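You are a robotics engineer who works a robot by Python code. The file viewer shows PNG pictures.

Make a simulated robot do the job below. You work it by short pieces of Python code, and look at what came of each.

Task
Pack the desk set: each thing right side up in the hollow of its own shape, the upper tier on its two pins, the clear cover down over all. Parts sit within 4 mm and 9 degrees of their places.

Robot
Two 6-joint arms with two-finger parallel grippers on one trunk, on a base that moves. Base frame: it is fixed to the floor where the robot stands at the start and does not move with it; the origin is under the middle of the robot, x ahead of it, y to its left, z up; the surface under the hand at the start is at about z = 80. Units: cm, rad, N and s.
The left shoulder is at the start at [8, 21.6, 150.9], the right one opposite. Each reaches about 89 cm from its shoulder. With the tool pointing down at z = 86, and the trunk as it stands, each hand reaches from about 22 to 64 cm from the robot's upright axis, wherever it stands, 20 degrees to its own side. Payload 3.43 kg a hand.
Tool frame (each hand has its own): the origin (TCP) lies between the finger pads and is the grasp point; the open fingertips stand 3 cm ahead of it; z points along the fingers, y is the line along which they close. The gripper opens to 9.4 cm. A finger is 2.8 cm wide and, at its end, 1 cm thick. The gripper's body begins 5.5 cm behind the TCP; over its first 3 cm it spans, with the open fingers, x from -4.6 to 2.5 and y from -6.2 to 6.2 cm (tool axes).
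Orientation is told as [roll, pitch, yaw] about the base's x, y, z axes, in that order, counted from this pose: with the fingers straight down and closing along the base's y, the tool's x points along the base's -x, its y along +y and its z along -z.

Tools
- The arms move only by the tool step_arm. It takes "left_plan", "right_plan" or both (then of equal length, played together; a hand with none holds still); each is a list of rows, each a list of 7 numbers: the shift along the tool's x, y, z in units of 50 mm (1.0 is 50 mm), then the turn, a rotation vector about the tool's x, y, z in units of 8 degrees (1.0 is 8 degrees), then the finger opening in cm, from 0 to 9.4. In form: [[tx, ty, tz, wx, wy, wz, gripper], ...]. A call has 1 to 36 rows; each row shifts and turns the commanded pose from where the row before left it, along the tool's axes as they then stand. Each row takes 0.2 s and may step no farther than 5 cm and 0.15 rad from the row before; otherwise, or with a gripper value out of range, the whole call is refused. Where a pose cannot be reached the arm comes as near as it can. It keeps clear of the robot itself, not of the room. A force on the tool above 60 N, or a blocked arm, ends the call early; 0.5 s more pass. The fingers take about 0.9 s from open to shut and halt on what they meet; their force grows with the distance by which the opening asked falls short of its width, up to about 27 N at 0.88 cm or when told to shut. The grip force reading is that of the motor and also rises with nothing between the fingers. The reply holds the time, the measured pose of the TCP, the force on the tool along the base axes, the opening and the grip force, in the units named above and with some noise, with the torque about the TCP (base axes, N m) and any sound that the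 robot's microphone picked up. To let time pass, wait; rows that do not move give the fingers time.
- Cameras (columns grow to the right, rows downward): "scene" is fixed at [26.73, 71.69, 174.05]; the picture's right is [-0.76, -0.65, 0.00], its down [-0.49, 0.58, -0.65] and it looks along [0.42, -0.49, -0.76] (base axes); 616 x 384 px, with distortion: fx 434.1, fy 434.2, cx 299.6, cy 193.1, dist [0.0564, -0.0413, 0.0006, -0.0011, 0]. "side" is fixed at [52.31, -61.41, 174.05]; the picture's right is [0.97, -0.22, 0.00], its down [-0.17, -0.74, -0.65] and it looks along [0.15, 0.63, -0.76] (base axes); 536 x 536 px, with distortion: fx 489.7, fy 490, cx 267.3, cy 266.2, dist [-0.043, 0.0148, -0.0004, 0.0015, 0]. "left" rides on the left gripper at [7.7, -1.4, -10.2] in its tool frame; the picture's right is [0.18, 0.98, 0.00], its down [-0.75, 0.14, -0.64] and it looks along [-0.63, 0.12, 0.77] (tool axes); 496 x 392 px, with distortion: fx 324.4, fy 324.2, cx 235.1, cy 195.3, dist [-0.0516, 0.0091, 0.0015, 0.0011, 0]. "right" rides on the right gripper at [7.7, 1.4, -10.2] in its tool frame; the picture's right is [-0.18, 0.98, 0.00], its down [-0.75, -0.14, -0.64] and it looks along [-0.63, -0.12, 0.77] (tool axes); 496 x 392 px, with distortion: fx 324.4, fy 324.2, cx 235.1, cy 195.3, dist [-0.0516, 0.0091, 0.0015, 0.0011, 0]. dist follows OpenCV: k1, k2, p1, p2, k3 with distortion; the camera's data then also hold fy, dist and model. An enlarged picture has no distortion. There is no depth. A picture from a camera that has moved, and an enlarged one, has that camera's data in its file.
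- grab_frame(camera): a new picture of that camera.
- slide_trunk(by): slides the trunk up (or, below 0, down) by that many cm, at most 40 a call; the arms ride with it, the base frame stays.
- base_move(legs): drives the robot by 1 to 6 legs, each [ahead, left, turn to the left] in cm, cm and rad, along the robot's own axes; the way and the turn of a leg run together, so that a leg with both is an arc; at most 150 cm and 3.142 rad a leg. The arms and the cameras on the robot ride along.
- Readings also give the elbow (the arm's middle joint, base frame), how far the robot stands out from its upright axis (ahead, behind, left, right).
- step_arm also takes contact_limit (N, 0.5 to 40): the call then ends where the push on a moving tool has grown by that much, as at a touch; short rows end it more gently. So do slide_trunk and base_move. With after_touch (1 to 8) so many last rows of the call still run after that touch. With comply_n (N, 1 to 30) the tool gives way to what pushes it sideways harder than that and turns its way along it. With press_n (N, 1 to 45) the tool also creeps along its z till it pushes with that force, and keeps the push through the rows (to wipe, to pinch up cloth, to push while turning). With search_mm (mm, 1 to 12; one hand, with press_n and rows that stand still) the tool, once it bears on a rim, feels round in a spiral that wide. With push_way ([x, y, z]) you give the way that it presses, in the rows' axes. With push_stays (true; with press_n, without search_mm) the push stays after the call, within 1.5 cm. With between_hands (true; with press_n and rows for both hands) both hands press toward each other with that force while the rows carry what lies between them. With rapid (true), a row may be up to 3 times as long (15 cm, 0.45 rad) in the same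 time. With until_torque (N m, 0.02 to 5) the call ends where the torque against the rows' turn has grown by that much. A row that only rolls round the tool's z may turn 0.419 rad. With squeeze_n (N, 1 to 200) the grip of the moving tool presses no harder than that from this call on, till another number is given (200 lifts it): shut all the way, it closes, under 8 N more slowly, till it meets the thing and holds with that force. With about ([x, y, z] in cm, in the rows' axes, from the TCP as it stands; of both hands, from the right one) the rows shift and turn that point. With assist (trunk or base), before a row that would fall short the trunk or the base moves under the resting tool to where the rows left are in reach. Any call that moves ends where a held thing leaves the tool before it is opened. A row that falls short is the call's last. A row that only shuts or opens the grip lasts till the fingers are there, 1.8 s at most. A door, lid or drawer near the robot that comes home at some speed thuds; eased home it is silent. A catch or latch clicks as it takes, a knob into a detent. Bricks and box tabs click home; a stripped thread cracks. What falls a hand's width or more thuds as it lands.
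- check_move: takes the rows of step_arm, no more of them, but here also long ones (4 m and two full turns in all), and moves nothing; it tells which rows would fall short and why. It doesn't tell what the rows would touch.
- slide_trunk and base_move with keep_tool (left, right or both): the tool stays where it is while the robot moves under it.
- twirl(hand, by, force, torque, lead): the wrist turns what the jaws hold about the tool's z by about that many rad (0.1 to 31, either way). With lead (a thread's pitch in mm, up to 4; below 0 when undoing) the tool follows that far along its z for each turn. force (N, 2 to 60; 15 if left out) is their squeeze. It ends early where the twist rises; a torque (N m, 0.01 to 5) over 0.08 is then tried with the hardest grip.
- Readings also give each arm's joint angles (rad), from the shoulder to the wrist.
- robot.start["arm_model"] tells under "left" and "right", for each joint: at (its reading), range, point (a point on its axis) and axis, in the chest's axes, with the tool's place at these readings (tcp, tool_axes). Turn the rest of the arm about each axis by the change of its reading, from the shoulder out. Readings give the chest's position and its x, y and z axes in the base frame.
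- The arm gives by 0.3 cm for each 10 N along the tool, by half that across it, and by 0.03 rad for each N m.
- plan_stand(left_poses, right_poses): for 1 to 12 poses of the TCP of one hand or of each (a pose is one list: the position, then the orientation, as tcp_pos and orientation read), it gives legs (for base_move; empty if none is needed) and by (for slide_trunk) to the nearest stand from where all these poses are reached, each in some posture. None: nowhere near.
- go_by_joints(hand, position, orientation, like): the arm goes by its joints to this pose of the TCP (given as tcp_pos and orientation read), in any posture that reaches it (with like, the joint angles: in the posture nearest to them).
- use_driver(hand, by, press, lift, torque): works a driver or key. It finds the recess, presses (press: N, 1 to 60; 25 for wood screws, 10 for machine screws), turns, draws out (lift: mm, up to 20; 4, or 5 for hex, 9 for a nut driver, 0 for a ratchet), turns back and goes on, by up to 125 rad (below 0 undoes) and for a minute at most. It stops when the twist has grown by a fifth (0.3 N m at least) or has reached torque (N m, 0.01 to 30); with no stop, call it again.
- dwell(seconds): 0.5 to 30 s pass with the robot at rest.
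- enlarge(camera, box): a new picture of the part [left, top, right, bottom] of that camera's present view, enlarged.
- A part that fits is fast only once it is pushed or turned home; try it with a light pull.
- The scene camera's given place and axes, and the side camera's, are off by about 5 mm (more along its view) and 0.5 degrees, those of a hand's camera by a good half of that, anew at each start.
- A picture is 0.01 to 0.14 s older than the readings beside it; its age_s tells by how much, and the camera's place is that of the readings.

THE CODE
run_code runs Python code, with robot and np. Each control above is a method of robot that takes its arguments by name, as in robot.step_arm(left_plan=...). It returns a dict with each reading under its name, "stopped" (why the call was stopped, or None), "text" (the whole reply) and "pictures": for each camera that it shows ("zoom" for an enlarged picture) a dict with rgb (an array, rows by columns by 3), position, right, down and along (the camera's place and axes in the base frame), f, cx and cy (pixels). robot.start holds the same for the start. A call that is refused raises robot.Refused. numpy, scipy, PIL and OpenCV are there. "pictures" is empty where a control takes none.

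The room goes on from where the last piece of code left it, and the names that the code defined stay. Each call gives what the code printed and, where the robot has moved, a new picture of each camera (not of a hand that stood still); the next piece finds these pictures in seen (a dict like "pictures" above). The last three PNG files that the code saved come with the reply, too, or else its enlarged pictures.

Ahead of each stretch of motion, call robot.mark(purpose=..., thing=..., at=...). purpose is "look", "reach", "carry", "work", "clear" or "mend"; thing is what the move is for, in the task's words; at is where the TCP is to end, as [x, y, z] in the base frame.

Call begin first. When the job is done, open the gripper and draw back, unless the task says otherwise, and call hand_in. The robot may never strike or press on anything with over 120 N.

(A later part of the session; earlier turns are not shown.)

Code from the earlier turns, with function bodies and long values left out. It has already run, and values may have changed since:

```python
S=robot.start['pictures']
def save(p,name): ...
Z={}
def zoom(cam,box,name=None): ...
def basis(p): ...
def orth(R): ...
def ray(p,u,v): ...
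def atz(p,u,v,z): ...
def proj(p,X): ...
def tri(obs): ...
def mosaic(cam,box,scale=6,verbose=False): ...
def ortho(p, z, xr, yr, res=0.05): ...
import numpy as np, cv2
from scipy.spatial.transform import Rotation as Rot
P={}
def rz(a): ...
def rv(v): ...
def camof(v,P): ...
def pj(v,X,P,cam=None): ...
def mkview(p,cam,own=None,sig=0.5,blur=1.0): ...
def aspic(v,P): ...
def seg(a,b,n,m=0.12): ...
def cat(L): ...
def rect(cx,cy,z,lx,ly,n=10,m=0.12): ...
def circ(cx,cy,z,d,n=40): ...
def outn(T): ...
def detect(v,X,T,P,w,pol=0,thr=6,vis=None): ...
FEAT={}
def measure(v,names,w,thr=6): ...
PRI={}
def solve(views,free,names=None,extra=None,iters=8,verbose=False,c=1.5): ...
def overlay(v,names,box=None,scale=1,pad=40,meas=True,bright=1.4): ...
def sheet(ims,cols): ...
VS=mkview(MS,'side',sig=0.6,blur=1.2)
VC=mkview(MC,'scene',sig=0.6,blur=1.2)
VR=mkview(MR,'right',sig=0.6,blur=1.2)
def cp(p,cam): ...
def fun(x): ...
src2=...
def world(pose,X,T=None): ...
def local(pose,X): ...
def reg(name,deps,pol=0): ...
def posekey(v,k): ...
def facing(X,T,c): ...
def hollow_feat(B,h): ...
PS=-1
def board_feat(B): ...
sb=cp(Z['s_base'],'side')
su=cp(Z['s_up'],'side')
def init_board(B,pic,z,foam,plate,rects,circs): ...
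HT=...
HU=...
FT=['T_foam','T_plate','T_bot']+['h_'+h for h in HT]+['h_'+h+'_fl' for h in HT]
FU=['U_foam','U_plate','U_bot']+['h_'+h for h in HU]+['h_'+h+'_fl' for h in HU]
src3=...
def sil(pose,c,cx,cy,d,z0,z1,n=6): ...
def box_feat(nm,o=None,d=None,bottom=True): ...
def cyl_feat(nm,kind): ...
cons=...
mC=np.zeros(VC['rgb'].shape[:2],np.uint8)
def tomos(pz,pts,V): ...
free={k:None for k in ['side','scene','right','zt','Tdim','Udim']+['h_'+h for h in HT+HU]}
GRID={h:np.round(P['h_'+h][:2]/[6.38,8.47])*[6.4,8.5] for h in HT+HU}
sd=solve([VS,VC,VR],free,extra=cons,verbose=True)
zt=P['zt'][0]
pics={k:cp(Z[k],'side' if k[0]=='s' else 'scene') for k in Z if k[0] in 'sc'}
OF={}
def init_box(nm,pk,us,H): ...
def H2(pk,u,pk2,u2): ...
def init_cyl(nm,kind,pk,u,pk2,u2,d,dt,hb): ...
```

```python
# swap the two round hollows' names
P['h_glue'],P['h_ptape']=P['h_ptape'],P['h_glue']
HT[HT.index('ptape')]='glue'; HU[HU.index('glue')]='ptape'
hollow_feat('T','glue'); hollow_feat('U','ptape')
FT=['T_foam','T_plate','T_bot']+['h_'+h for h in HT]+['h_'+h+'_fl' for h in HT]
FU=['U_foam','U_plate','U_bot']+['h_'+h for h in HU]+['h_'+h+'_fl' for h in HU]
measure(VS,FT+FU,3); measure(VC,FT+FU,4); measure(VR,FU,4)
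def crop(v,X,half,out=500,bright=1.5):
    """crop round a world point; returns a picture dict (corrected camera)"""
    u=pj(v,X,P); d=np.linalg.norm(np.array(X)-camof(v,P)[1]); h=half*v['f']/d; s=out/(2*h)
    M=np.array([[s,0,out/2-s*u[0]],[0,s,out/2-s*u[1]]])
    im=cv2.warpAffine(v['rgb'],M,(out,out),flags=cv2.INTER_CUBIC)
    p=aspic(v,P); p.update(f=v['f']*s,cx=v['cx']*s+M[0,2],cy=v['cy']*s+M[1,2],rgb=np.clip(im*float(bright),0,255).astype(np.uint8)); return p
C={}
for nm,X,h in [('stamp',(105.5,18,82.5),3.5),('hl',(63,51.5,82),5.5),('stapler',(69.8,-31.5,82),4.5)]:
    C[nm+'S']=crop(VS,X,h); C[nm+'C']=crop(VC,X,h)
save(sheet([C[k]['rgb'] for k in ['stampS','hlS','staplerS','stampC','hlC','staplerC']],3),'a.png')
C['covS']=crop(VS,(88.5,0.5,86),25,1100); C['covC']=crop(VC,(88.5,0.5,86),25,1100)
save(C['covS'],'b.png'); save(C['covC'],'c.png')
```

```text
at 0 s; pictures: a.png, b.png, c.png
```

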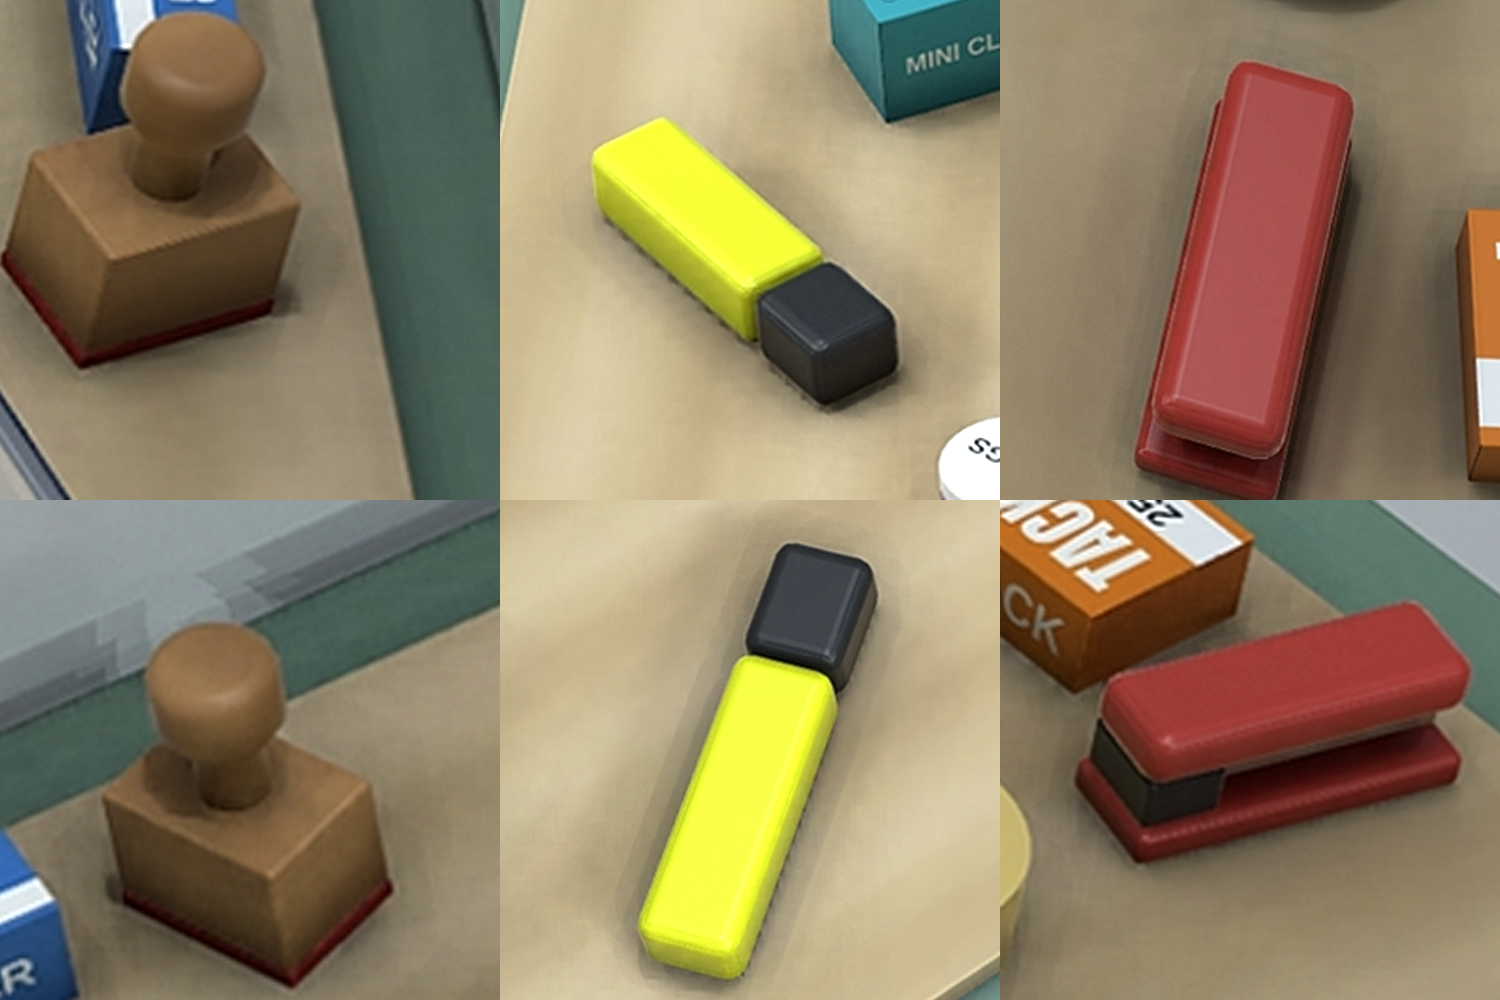

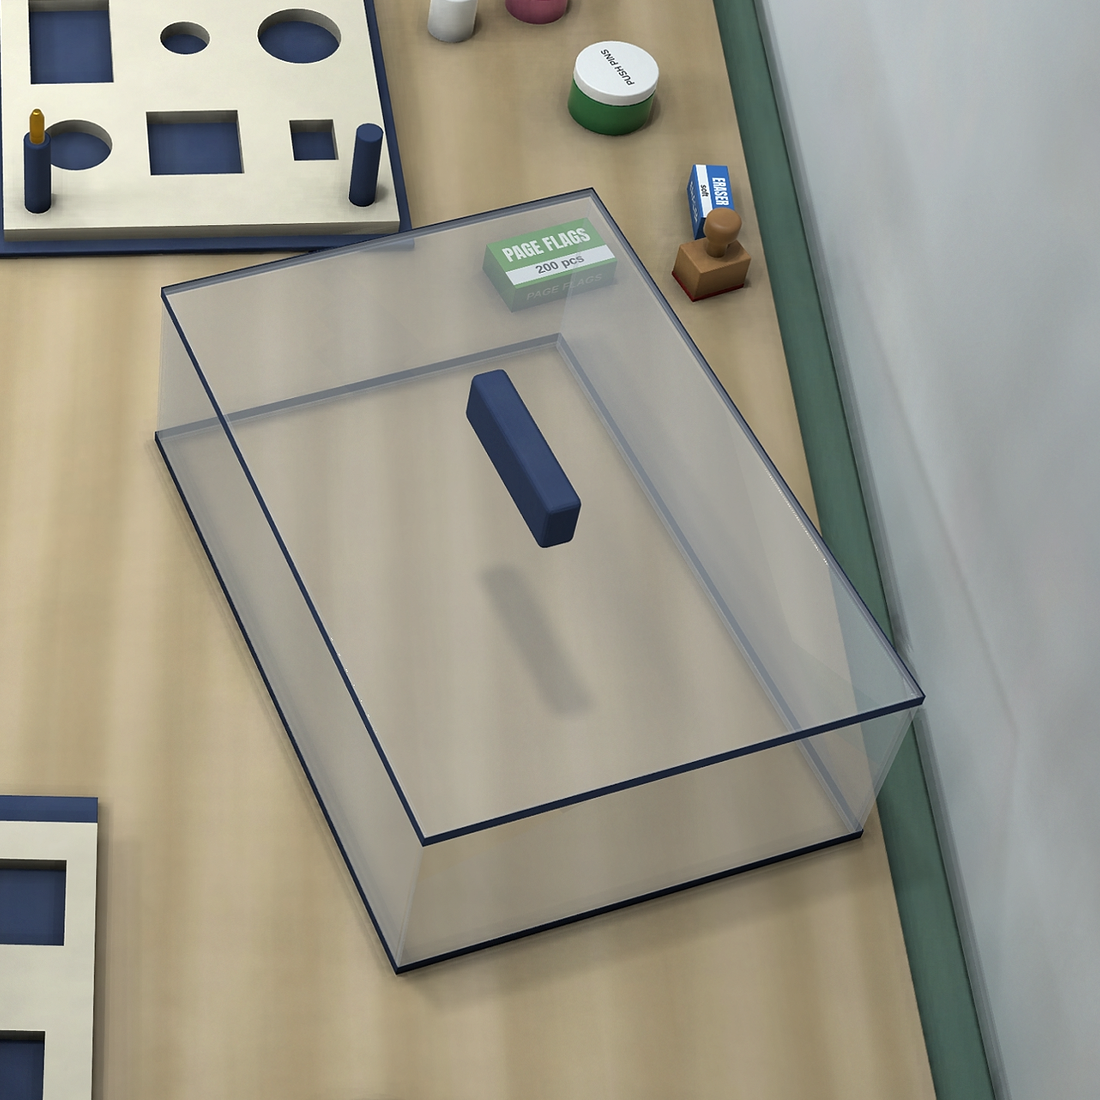

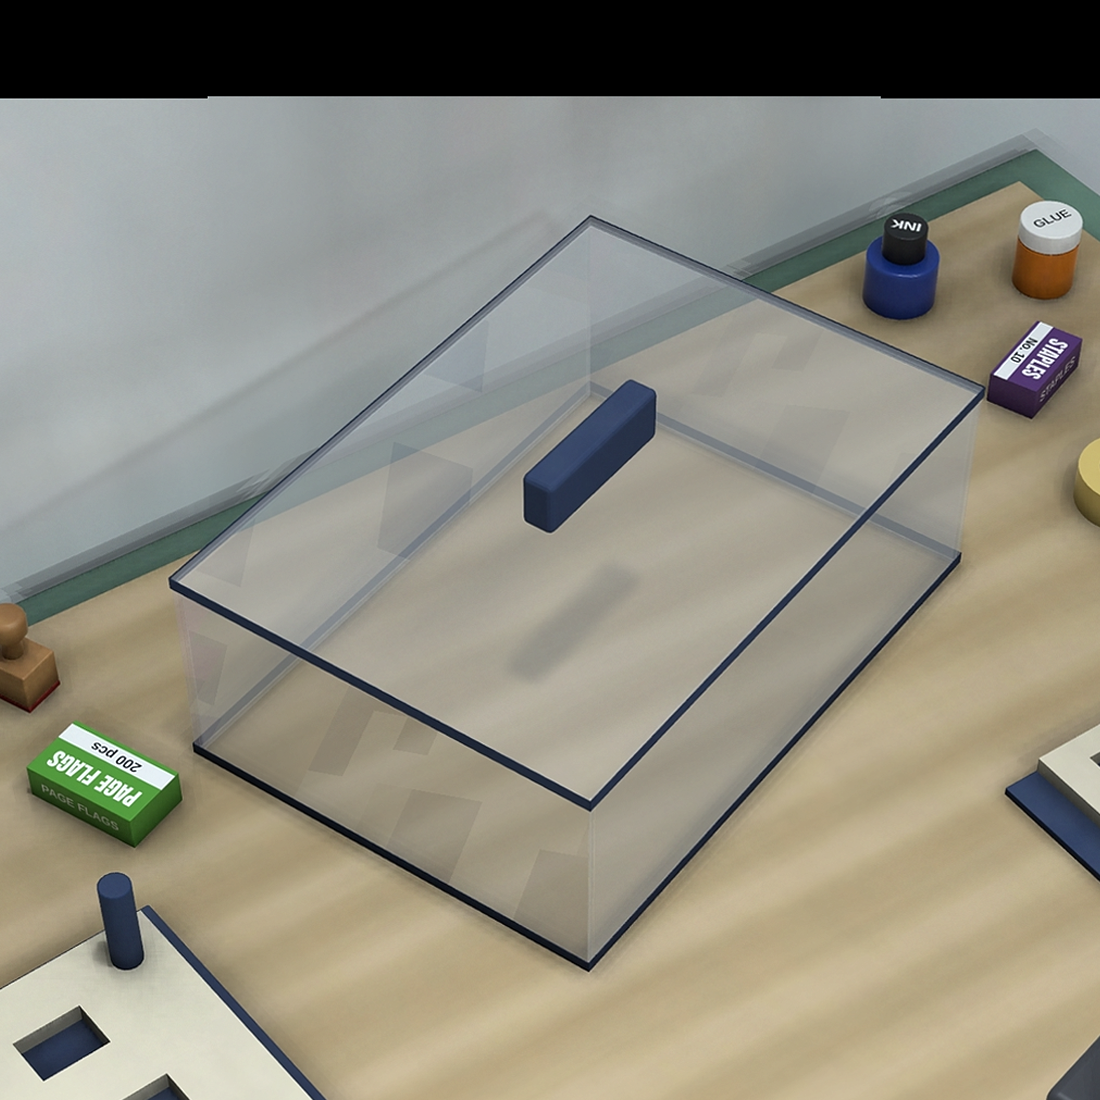

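```python
src4=r'''
def rbox_sil(cl,ctr,dim,r,n=8,skip=()):
    ctr=np.array(ctr,float); h=np.array(dim)/2-r; cl=cl-ctr; Xs=[];Ts=[];vis=[]
    for ax in range(3):
        i,j=[k for k in range(3) if k!=ax]
        for si in (1,-1):
            for sj in (1,-1):
                a=np.zeros(3);a[i]=si*h[i];a[j]=sj*h[j];b=a.copy();a[ax]=-h[ax];b[ax]=h[ax]
                X,T=seg(a,b,n if h[ax]>0.6 else 3,0.1); d=cl-X[0]; d[ax]=0; L=np.linalg.norm(d); d/=L
                nn=np.cross(T[0],d); 
                if nn[i]*si+nn[j]*sj<0: nn=-nn
                nn=nn*np.sqrt(1-min(.9,(r/L)**2))+d*r/L
                ok=(nn[i]*si>0)and(nn[j]*sj>0)
                Xs.append(X+r*nn+ctr);Ts.append(T);vis+=[ok and (ax,si,sj) not in skip]*len(X)
    return np.vstack(Xs),np.vstack(Ts),np.array(vis)
def hl_feat():
    o,d='o_hl','d_hl'
    @reg('hl_sil',[o,d])
    def f(P,v,c):
        D=P[d]; X,T,vis=rbox_sil(local(P[o],c),(0,0,D[2]/2),D[:3],D[3],12); return (*world(P[o],X,T),vis)
    return ['hl_sil']
def stapler_feat():
    o,d='o_stapler','d_stapler'  # L,W,H, hbase, Ltop,Wtop,htop,xtop,r1,r2
    @reg('stapler_b',[o,d])
    def f(P,v,c):
        D=P[d]; X,T,vis=rbox_sil(local(P[o],c),(0,0,D[3]/2),(D[0],D[1],D[3]),D[8],10); return (*world(P[o],X,T),vis&(X[:,2]<D[3]/2))
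    @reg('stapler_t',[o,d])
    def f(P,v,c):
        D=P[d]; X,T,vis=rbox_sil(local(P[o],c),(D[7],0,D[2]-D[6]/2),(D[4],D[5],D[6]),D[9],10); return (*world(P[o],X,T),vis&(X[:,2]>D[2]-D[6]/2))
    return ['stapler_b','stapler_t']
def posts_feat():
    L=[]  # P['post']=[a,b,d,h,dpin,hpin]
    for sa in (1,-1):
        for sb_ in (1,-1):
            def mk(sa,sb_):
                nm='post%d%d'%(sa,sb_)
                @reg(nm,['T','post'])
                def f(P,v,c):
                    q=P['post']; a,b=sa*q[0],sb_*q[1]
                    X1,T1=world(P['T'],*sil(P['T'],c,a,b,q[2],0,q[3],8)); X2,T2=world(P['T'],*circ(a,b,0,q[2],16)); X3,T3=world(P['T'],*circ(a,b,q[3],q[2],16))
                    X4,T4=world(P['T'],*sil(P['T'],c,a,b,q[4],q[3]+0.3,q[3]+1.2,4))
                    return np.vstack([X1,X2,X3,X4]),np.vstack([T1,T2,T3,T4]),np.r_[np.ones(16,bool),facing(X2,T2,c),(((c-X3)*outn(T3)).sum(1)<0)&(sa>0),np.full(8,sa<0)]
                return nm
            L.append(mk(sa,sb_))
    return L
def tier_extra():
    @reg('U_holes',['U','uh','Udim'])
    def f(P,v,c):
        q=P['uh']; z=-P['Udim'][4]; X,T=world(P['U'],*cat([circ(-q[0],s*q[1],z,q[2],20) for s in (1,-1)]))
        d=(c-X)/np.linalg.norm(c-X,axis=1)[:,None]; Y=local(P['U'],X+d*(-z/d[:,2:3]))
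        return X,T,abs(Y[:,1])>P['Udim'][1]/2+.1
    @reg('U_knob',['U','knob'])
    def f(P,v,c):
        q=P['knob']; X1,T1=world(P['U'],*circ(0,0,q[1],q[0],30)); X2,T2=world(P['U'],*circ(0,0,0,q[2],30))
        return np.vstack([X1,X2]),np.vstack([T1,T2]),np.r_[((c-X1)*outn(T1)).sum(1)<0,facing(X2,T2,c)]
    return ['U_holes','U_knob']
def cover_feat():
    o,d='o_cover','d_cover' # L,W,H, handle L,W,H,r
    @reg('cover_top',[o,d])
    def f(P,v,c):
        D=P[d]; X,T=world(P[o],*rect(0,0,D[2],D[0],D[1],25,0.04)); return X,T,None
    @reg('cover_bot',[o,d])
    def f(P,v,c):
        D=P[d]; X,T=world(P[o],*rect(0,0,0,D[0],D[1],25,0.04)); return X,T,facing(X,T,c)
    @reg('cover_h',[o,d])
    def f(P,v,c):
        D=P[d]; X,T,vis=rbox_sil(local(P[o],c),(0,0,D[2]+D[5]/2),D[3:6],D[6],10); return (*world(P[o],X,T),vis)
    return ['cover_top','cover_bot','cover_h']
'''
exec(src4)
pics.update(C)
h=H2('stampS',(107,259),'stampC',(105,295)) if False else None
for a,b in [((107,259),(270,375)),((107,259),(367,279)),((33,153),(270,375)),((301,205),(367,279)),((200,50),(212,155))]: print(tri([(C['stampS'],*a),(C['stampC'],*b)]))
for a,b in [((162,289),(591,799)),((593,188),(169,579)),((925,696),(591,215)),((424,839),(985,388)),((397,975),(961,562)),((155,442),(589,972)),((488,374),(539,481)),((562,504),(641,387))]: print(tri([(C['covS'],*a),(C['covC'],*b)]))
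print('knob',tri([(pics['s_up'],279,214),(pics['c_up'],320,196)]))
for a,b in [((407,68),(118,166)),((457,387),(363,29)),((100,45),(204,291)),((111,366),(463,127))]: X,e=tri([(pics['s_base'],*a),(pics['c_base'],*b)]); print(local(P['T'],X),e[0])
for a,b in [((130,140),(190,433)),((330,315),(312,72))]: print('hl',tri([(C['hlS'],*a),(C['hlC'],*b)]))
for a,b in [((290,85),(140,205)),((220,410),(430,135))]: print('stapler',tri([(C['staplerS'],*a),(C['staplerC'],*b)]))
print(local(P['U'],atz(pics['s_up'],91,488,P['U'][3]-0.8)))
```

```text
(array([104.082,  19.01 ,  81.709]), [np.float64(0.07550879548396433), np.float64(0.07550879548394074)])
(array([103.252,  17.741,  83.147]), [np.float64(0.05573735966558075), np.float64(0.05573735966556086)])
(array([102.983,  19.813,  83.135]), [np.float64(0.0012211931122664025), np.float64(0.0012211931122869436)])
(array([104.879,  17.423,  83.046]), [np.float64(1.1370485167517934), np.float64(1.1370485167517914)])
(array([104.522,  18.939,  85.601]), [np.float64(0.02525629811377773), np.float64(0.025256298113747123)])
(array([74.105, 14.765, 91.63 ]), [np.float64(0.009262160380787633), np.float64(0.009262160380815695)])
(array([95.633, 16.696, 91.565]), [np.float64(0.029512464319442523), np.float64(0.029512464319447585)])
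(array([ 98.194, -13.811,  91.649]), [np.float64(0.0181724410554178), np.float64(0.018172441055441687)])
(array([ 76.674, -15.628,  91.578]), [np.float64(0.020293129363673088), np.float64(0.020293129363711932)])
(array([ 76.682, -15.673,  80.929]), [np.float64(0.05286897286748421), np.float64(0.05286897286750238)])
(array([74.092, 14.803, 80.827]), [np.float64(0.009569819243831258), np.float64(0.00956981924383853)])
(array([85.783,  4.309, 94.279]), [np.float64(0.005741086094497813), np.float64(0.0057410860944677655)])
(array([86.401, -3.169, 94.255]), [np.float64(0.0060629450989163084), np.float64(0.006062945098928403)])
knob (array([ 53.642, -15.995,  85.187]), [np.float64(0.009685657264105686), np.float64(0.009685657264111813)])
[ 8.421 12.912  4.645] 0.05726861682825876
[  8.398 -12.949   4.612] 0.05147951622966176
[-8.567 12.834  6.534] 0.09456748714894678
[ -8.513 -13.042   6.532] 0.037282605004737394
hl (array([60.964, 55.062, 82.554]), [np.float64(0.016340277113737686), np.float64(0.016340277113736937)])
hl (array([64.349, 48.102, 82.81 ]), [np.float64(0.14009440099422657), np.float64(0.1400944009942436)])
stapler (array([ 71.033, -29.494,  83.59 ]), [np.float64(0.06499569624254149), np.float64(0.06499569624254975)])
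stapler (array([ 68.279, -34.38 ,  83.546]), [np.float64(0.011799377912667849), np.float64(0.011799377912671627)])
[ -8.487 -13.016  -0.8  ]
at 0 s; pictures: none, as the robot has not moved
```

```python
def setobj(nm,pose,dims): P['o_'+nm]=np.array(list(pose)+[zt,0,0],float); P['d_'+nm]=np.array(dims,float)
setobj('stamp',(104.55,18.97,0.13),(3.0,2.2,2.15)); OF['stamp']=box_feat('stamp')
setobj('hl',(62.55,51.8,np.arctan2(-6.96,3.385)),(8.8,2.2,1.7,0.3)); OF['hl']=hl_feat()
setobj('stapler',(69.65,-31.95,np.arctan2(4.886,2.754)),(6.4,2.4,2.6,0.5,6.2,2.2,1.0,0,0.15,0.3)); OF['stapler']=stapler_feat()
setobj('cover',(86.15,0.5,np.arctan2(30.45,-2.57)),(30.6,21.65,10.65,8,1.6,2.7,0.3)); OF['cover']=cover_feat()
P['d_eraser'][:]=[4.0,1.8,1.75]; P['o_eraser'][:2]+=[0.17,-0.05]
P['post']=np.array([8.5,13,1.4,4.6,0.65,1.9]); FP=posts_feat()
P['uh']=np.array([8.5,13,0.95]); P['knob']=np.array([2.3,3.05,1.8]); FX=tier_extra()
for nm in ['stamp','hl','stapler','cover','eraser']:
    PRI['d_'+nm]=(P['d_'+nm].copy(),np.full(len(P['d_'+nm]),0.15))
    for w in (7,4,3):
        for v in (VS,VC): measure(v,OF[nm],w,thr=4)
        solve([VS,VC],{'o_'+nm:[0,1,2],'d_'+nm:None},names=OF[nm])
    print(nm,P['o_'+nm],P['d_'+nm])
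for k in ('post','uh','knob'): PRI[k]=(P[k].copy(),np.full(len(P[k]),0.2))
for w in (6,4,3):
    for v in (VS,VC,VR): measure(v,FP+FX,w,thr=4)
    solve([VS,VC,VR],{'post':None,'uh':None,'knob':None},names=FP+FX)
print(P['post'],P['uh'],P['knob'])
save(sheet([overlay(V,OF[n],scale=-380,pad=15) for V in (VS,VC) for n in ['stamp','hl','stapler','eraser']],4),'a.png')
save(sheet([overlay(V,OF['cover'],scale=-800,pad=15) for V in (VS,VC)],2),'b.png')
save(sheet([overlay(V,[n],scale=-380,pad=15) for V in (VS,VC) for n in FP]+[overlay(V,['U_knob'],scale=-380,pad=15) for V in (VS,VR)],5),'c.png')
```

```text
stamp [104.556  18.988   0.139  80.985   0.      0.   ] [2.946 2.161 2.122]
hl [62.763 51.596 -1.124 80.985  0.     0.   ] [8.977 2.175 1.394 0.224]
stapler [ 69.574 -32.002   1.062  80.985   0.      0.   ] [6.377 2.368 2.673 0.5   6.275 2.295 1.    0.056 0.141 0.45 ]
cover [86.14   0.547  1.656 80.985  0.     0.   ] [30.653 21.627 10.702  7.967  1.576  2.67   0.262]
eraser [106.496  23.48    1.292  80.985   0.      0.   ] [4.012 1.651 1.738]
[ 8.497 13.     1.38   4.6    0.744  1.9  ] [ 8.504 12.992  0.941] [2.745 2.981 2.179]
at 0 s; pictures: a.png, b.png, c.png
```

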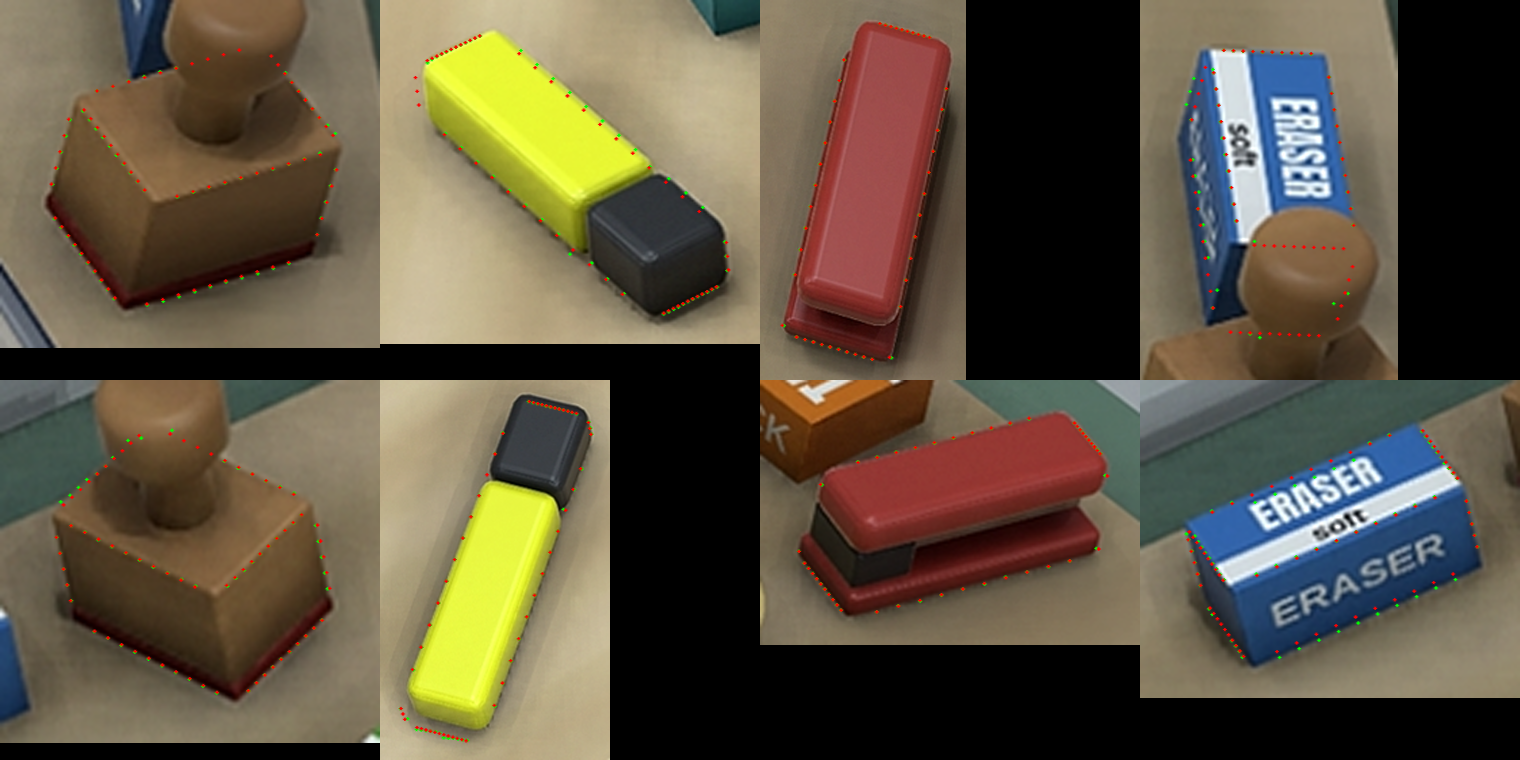

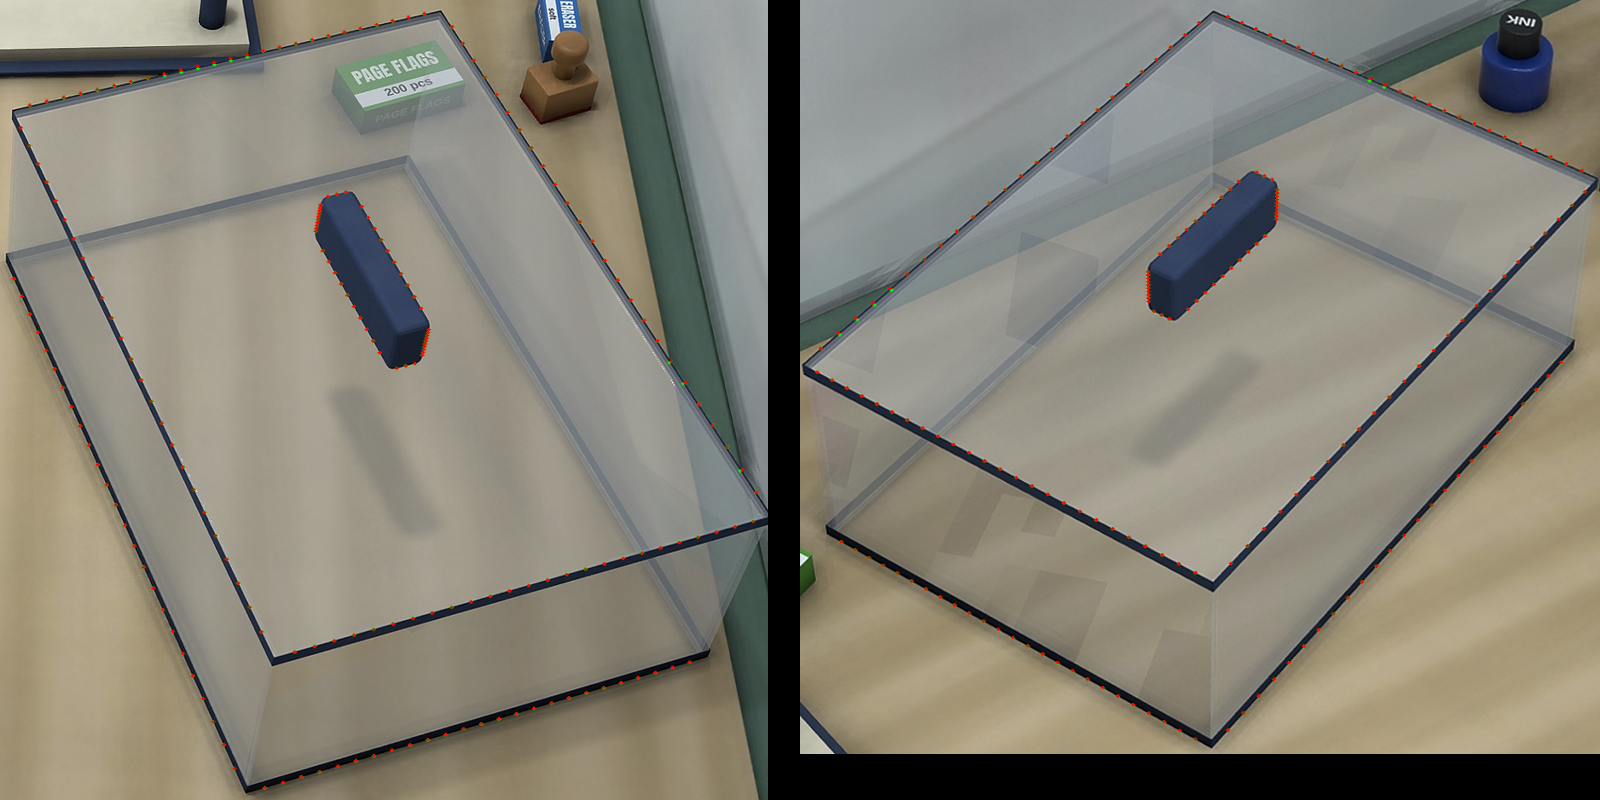

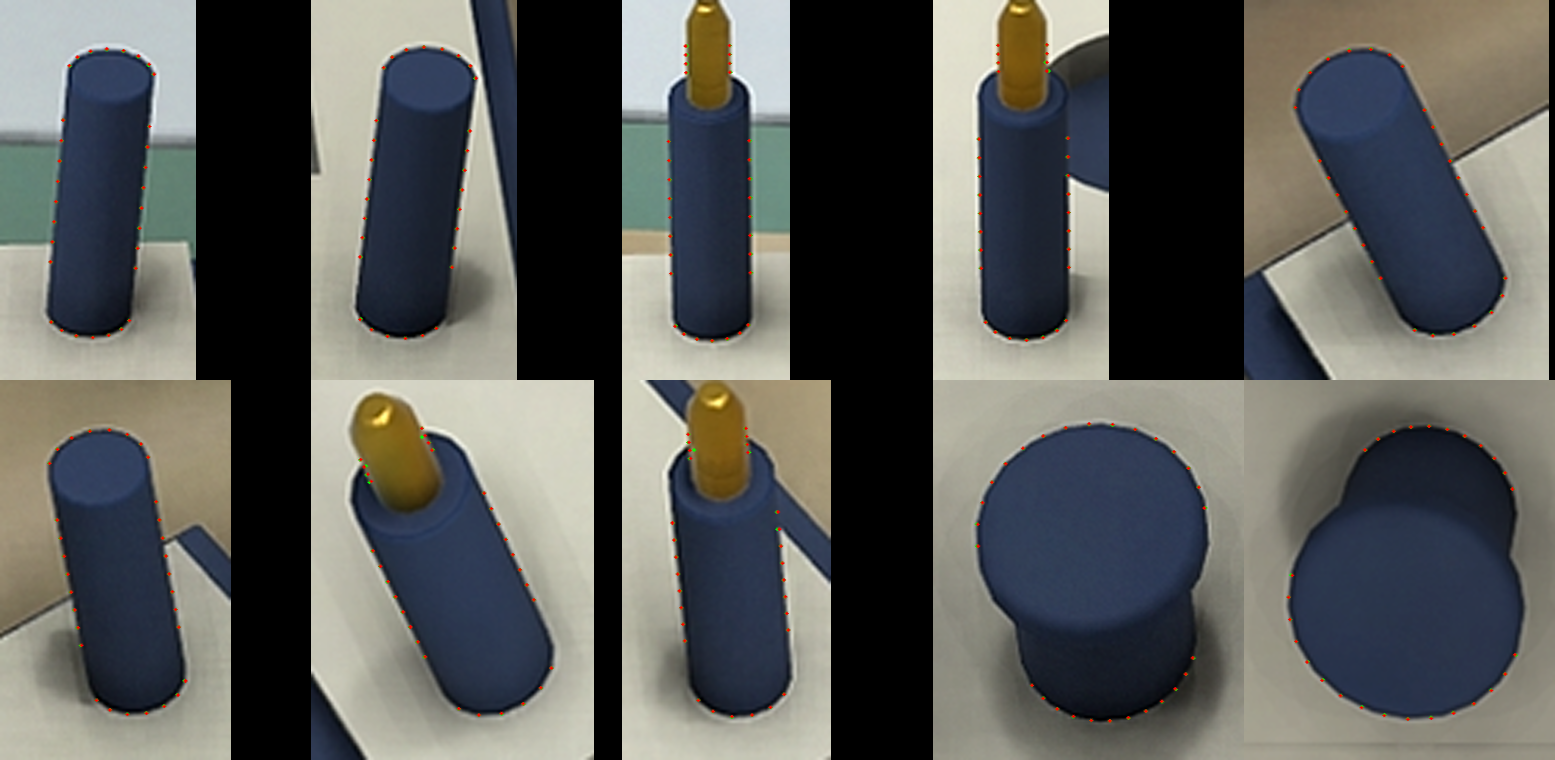

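```python
P['o_hl'][:3]=(62.85,51.4,-1.124); P['d_hl'][:]=(8.8,2.2,1.78,0.3); PRI['d_hl']=(P['d_hl'].copy(),np.array([.03,.03,.1,.1]))
P['d_eraser'][:]=(3.98,1.78,1.76); PRI['d_eraser']=(P['d_eraser'].copy(),np.array([.02,.01,.02])); P['o_eraser'][:2]=(106.45,23.5)
for nm in ('hl','eraser'):
    for w in (6,4,3):
        for v in (VS,VC): measure(v,OF[nm],w,thr=4)
        solve([VS,VC],{'o_'+nm:[0,1,2],'d_'+nm:None},names=OF[nm])
    print(nm,P['o_'+nm],P['d_'+nm])
sS=cp(S['side'],'side'); sC=cp(S['scene'],'scene')
a=atz(pics['s_rob'],286,392,zt); b=atz(pics['s_l'],66,93,zt); TH=np.arctan2(*(b-a)[1::-1])-np.pi/2; print('table yaw',TH,np.degrees(TH))
def uv(X): return (np.asarray(X,float)[...,:2]@rz(TH)[:2,:2])
def xy(u,v): return rz(TH)[:2,:2]@np.array([u,v],float)
print('wood',uv(a),uv(b),uv(atz(pics['s_r'],337,80,zt)))
print('green',uv(atz(pics['s_rob'],267,434,zt-.6)),uv(atz(pics['s_l'],56,57,zt-.6)),uv(atz(pics['s_r'],370,47,zt-.6)))
print('leg top',uv(atz(pics['s_rob'],288,444,77)),'leg foot',uv(atz(pics['c_shelf'],441,218,0)),uv(atz(pics['c_rob'],238,236,0)))
for z in (10,15,20): print('low rail',z,uv(atz(pics['c_shelf'],440,210,z)),uv(atz(pics['c_shelf'],195,384,z)))
print('rack foot',uv(atz(pics['c_grip'],357,304,0)),'rack rail z=10',uv(atz(pics['c_grip'],380,290,10)),uv(atz(pics['c_grip'],520,384,10)))
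print('left bench edge',uv(atz(pics['s_left'],355,262,80)),uv(atz(pics['s_left'],5,258,80)),'foot',uv(atz(pics['s_left'],18,508,0)))
for k in P:
    if k.startswith('o_') or k in 'TU': print(k,uv(P[k]),np.degrees(P[k][2]-TH).round(1))
R0=np.diag([-1.,1,-1])
def rpy2R(o): return Rot.from_euler('xyz',o).as_matrix()@R0
HB=[((-1.4,1.4),(-5.7,-4.7),(-3,3)),((-1.4,1.4),(4.7,5.7),(-3,3)),((-2.3,2.3),(-5,5),(-7,-5.5)),((-2.3,2.3),(-4.5,4.5),(-12,-7)),((-4.6,-2.3),(-2.5,2.5),(-12,-7.5)),((6.2,10.5),(-2,2),(-13,-9))]
def drawboxes(p,pos,R,boxes):
    im=np.clip(p['rgb']*1.5,0,255).astype(np.uint8)
    for bx in boxes:
        c=np.array([[x,y,z] for x in bx[0] for y in bx[1] for z in bx[2]]); u=proj(p,pos+c@R.T)
        for i in range(8):
            for j in (1,2,4):
                if not i&j: cv2.line(im,tuple(np.round(u[i]).astype(int).tolist()),tuple(np.round(u[i|j]).astype(int).tolist()),(255,60,60),1,cv2.LINE_AA)
    return im
HP=[cp(zoom('side',[105,190,265,350]),'side'),cp(zoom('scene',[385,35,585,165]),'scene'),cp(zoom('side',[50,60,200,210]),'side'),cp(zoom('scene',[300,160,530,305]),'scene')]
st=robot.start
HQ=[(np.array(st[h+'_tcp_pos']),rpy2R(st[h+'_orientation'])) for h in ('right','right','left','left')]
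save(sheet([drawboxes(p,*q,HB) for p,q in zip(HP,HQ)],2),'a.png')
save(sheet([overlay(V,OF[n],scale=-380,pad=15) for V in (VS,VC) for n in ['hl','eraser']],4),'b.png')
```

```text
hl [62.809 51.395 -1.121 80.985  0.     0.   ] [8.798 2.17  1.739 0.399]
eraser [106.428  23.514   1.289  80.985   0.      0.   ] [3.98  1.779 1.759]
table yaw -0.25681492639355996 -14.714411398313878
wood [ 41.699 -17.788] [41.699 78.12 ] [99.655 78.022]
green [ 40.547 -21.371] [40.636 82.031] [102.223  82.057]
leg top [ 41.796 -21.288] leg foot [ 41.014 -19.127] [ 41.314 -18.947]
low rail 10 [ 40.334 -14.692] [41.898 42.215]
low rail 15 [ 39.334 -11.92 ] [40.85  43.255]
low rail 20 [38.334 -9.148] [39.802 44.295]
rack foot [  97.298 -116.907] rack rail z=10 [  92.185 -111.334] [  66.891 -111.995]
left bench edge [39.77  82.625] [-24.161  81.671] foot [-56.24   85.151]
T [69.222 61.51 ] 3.6
U [55.96  -1.911] 0.3
o_clips [51.426 73.945] 27.3
o_pad [48.755 51.   ] -23.0
o_notes [86.579 74.525] 66.2
o_flags [88.042 44.959] 22.0
o_eraser [96.965 49.776] 88.5
o_tack [ 81.015 -14.156] 89.5
o_staples [86.101 -7.074] -68.9
o_rings [54.05 57.86] 14.7
o_pins [92.595 57.994] 14.7
o_glue [ 92.061 -12.907] 14.7
o_ptape [89.37  66.775] 14.7
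o_ytape [76.934 -5.188] 14.7
o_fluid [84.337 64.499] 14.7
o_ink [95.306 -5.865] 14.7
o_stamp [96.303 44.923] 22.7
o_hl [47.695 65.663] -49.5
o_stapler [ 75.421 -13.28 ] 75.6
o_cover [83.176 22.409] 109.6
at 0 s; pictures: a.png, b.png
```

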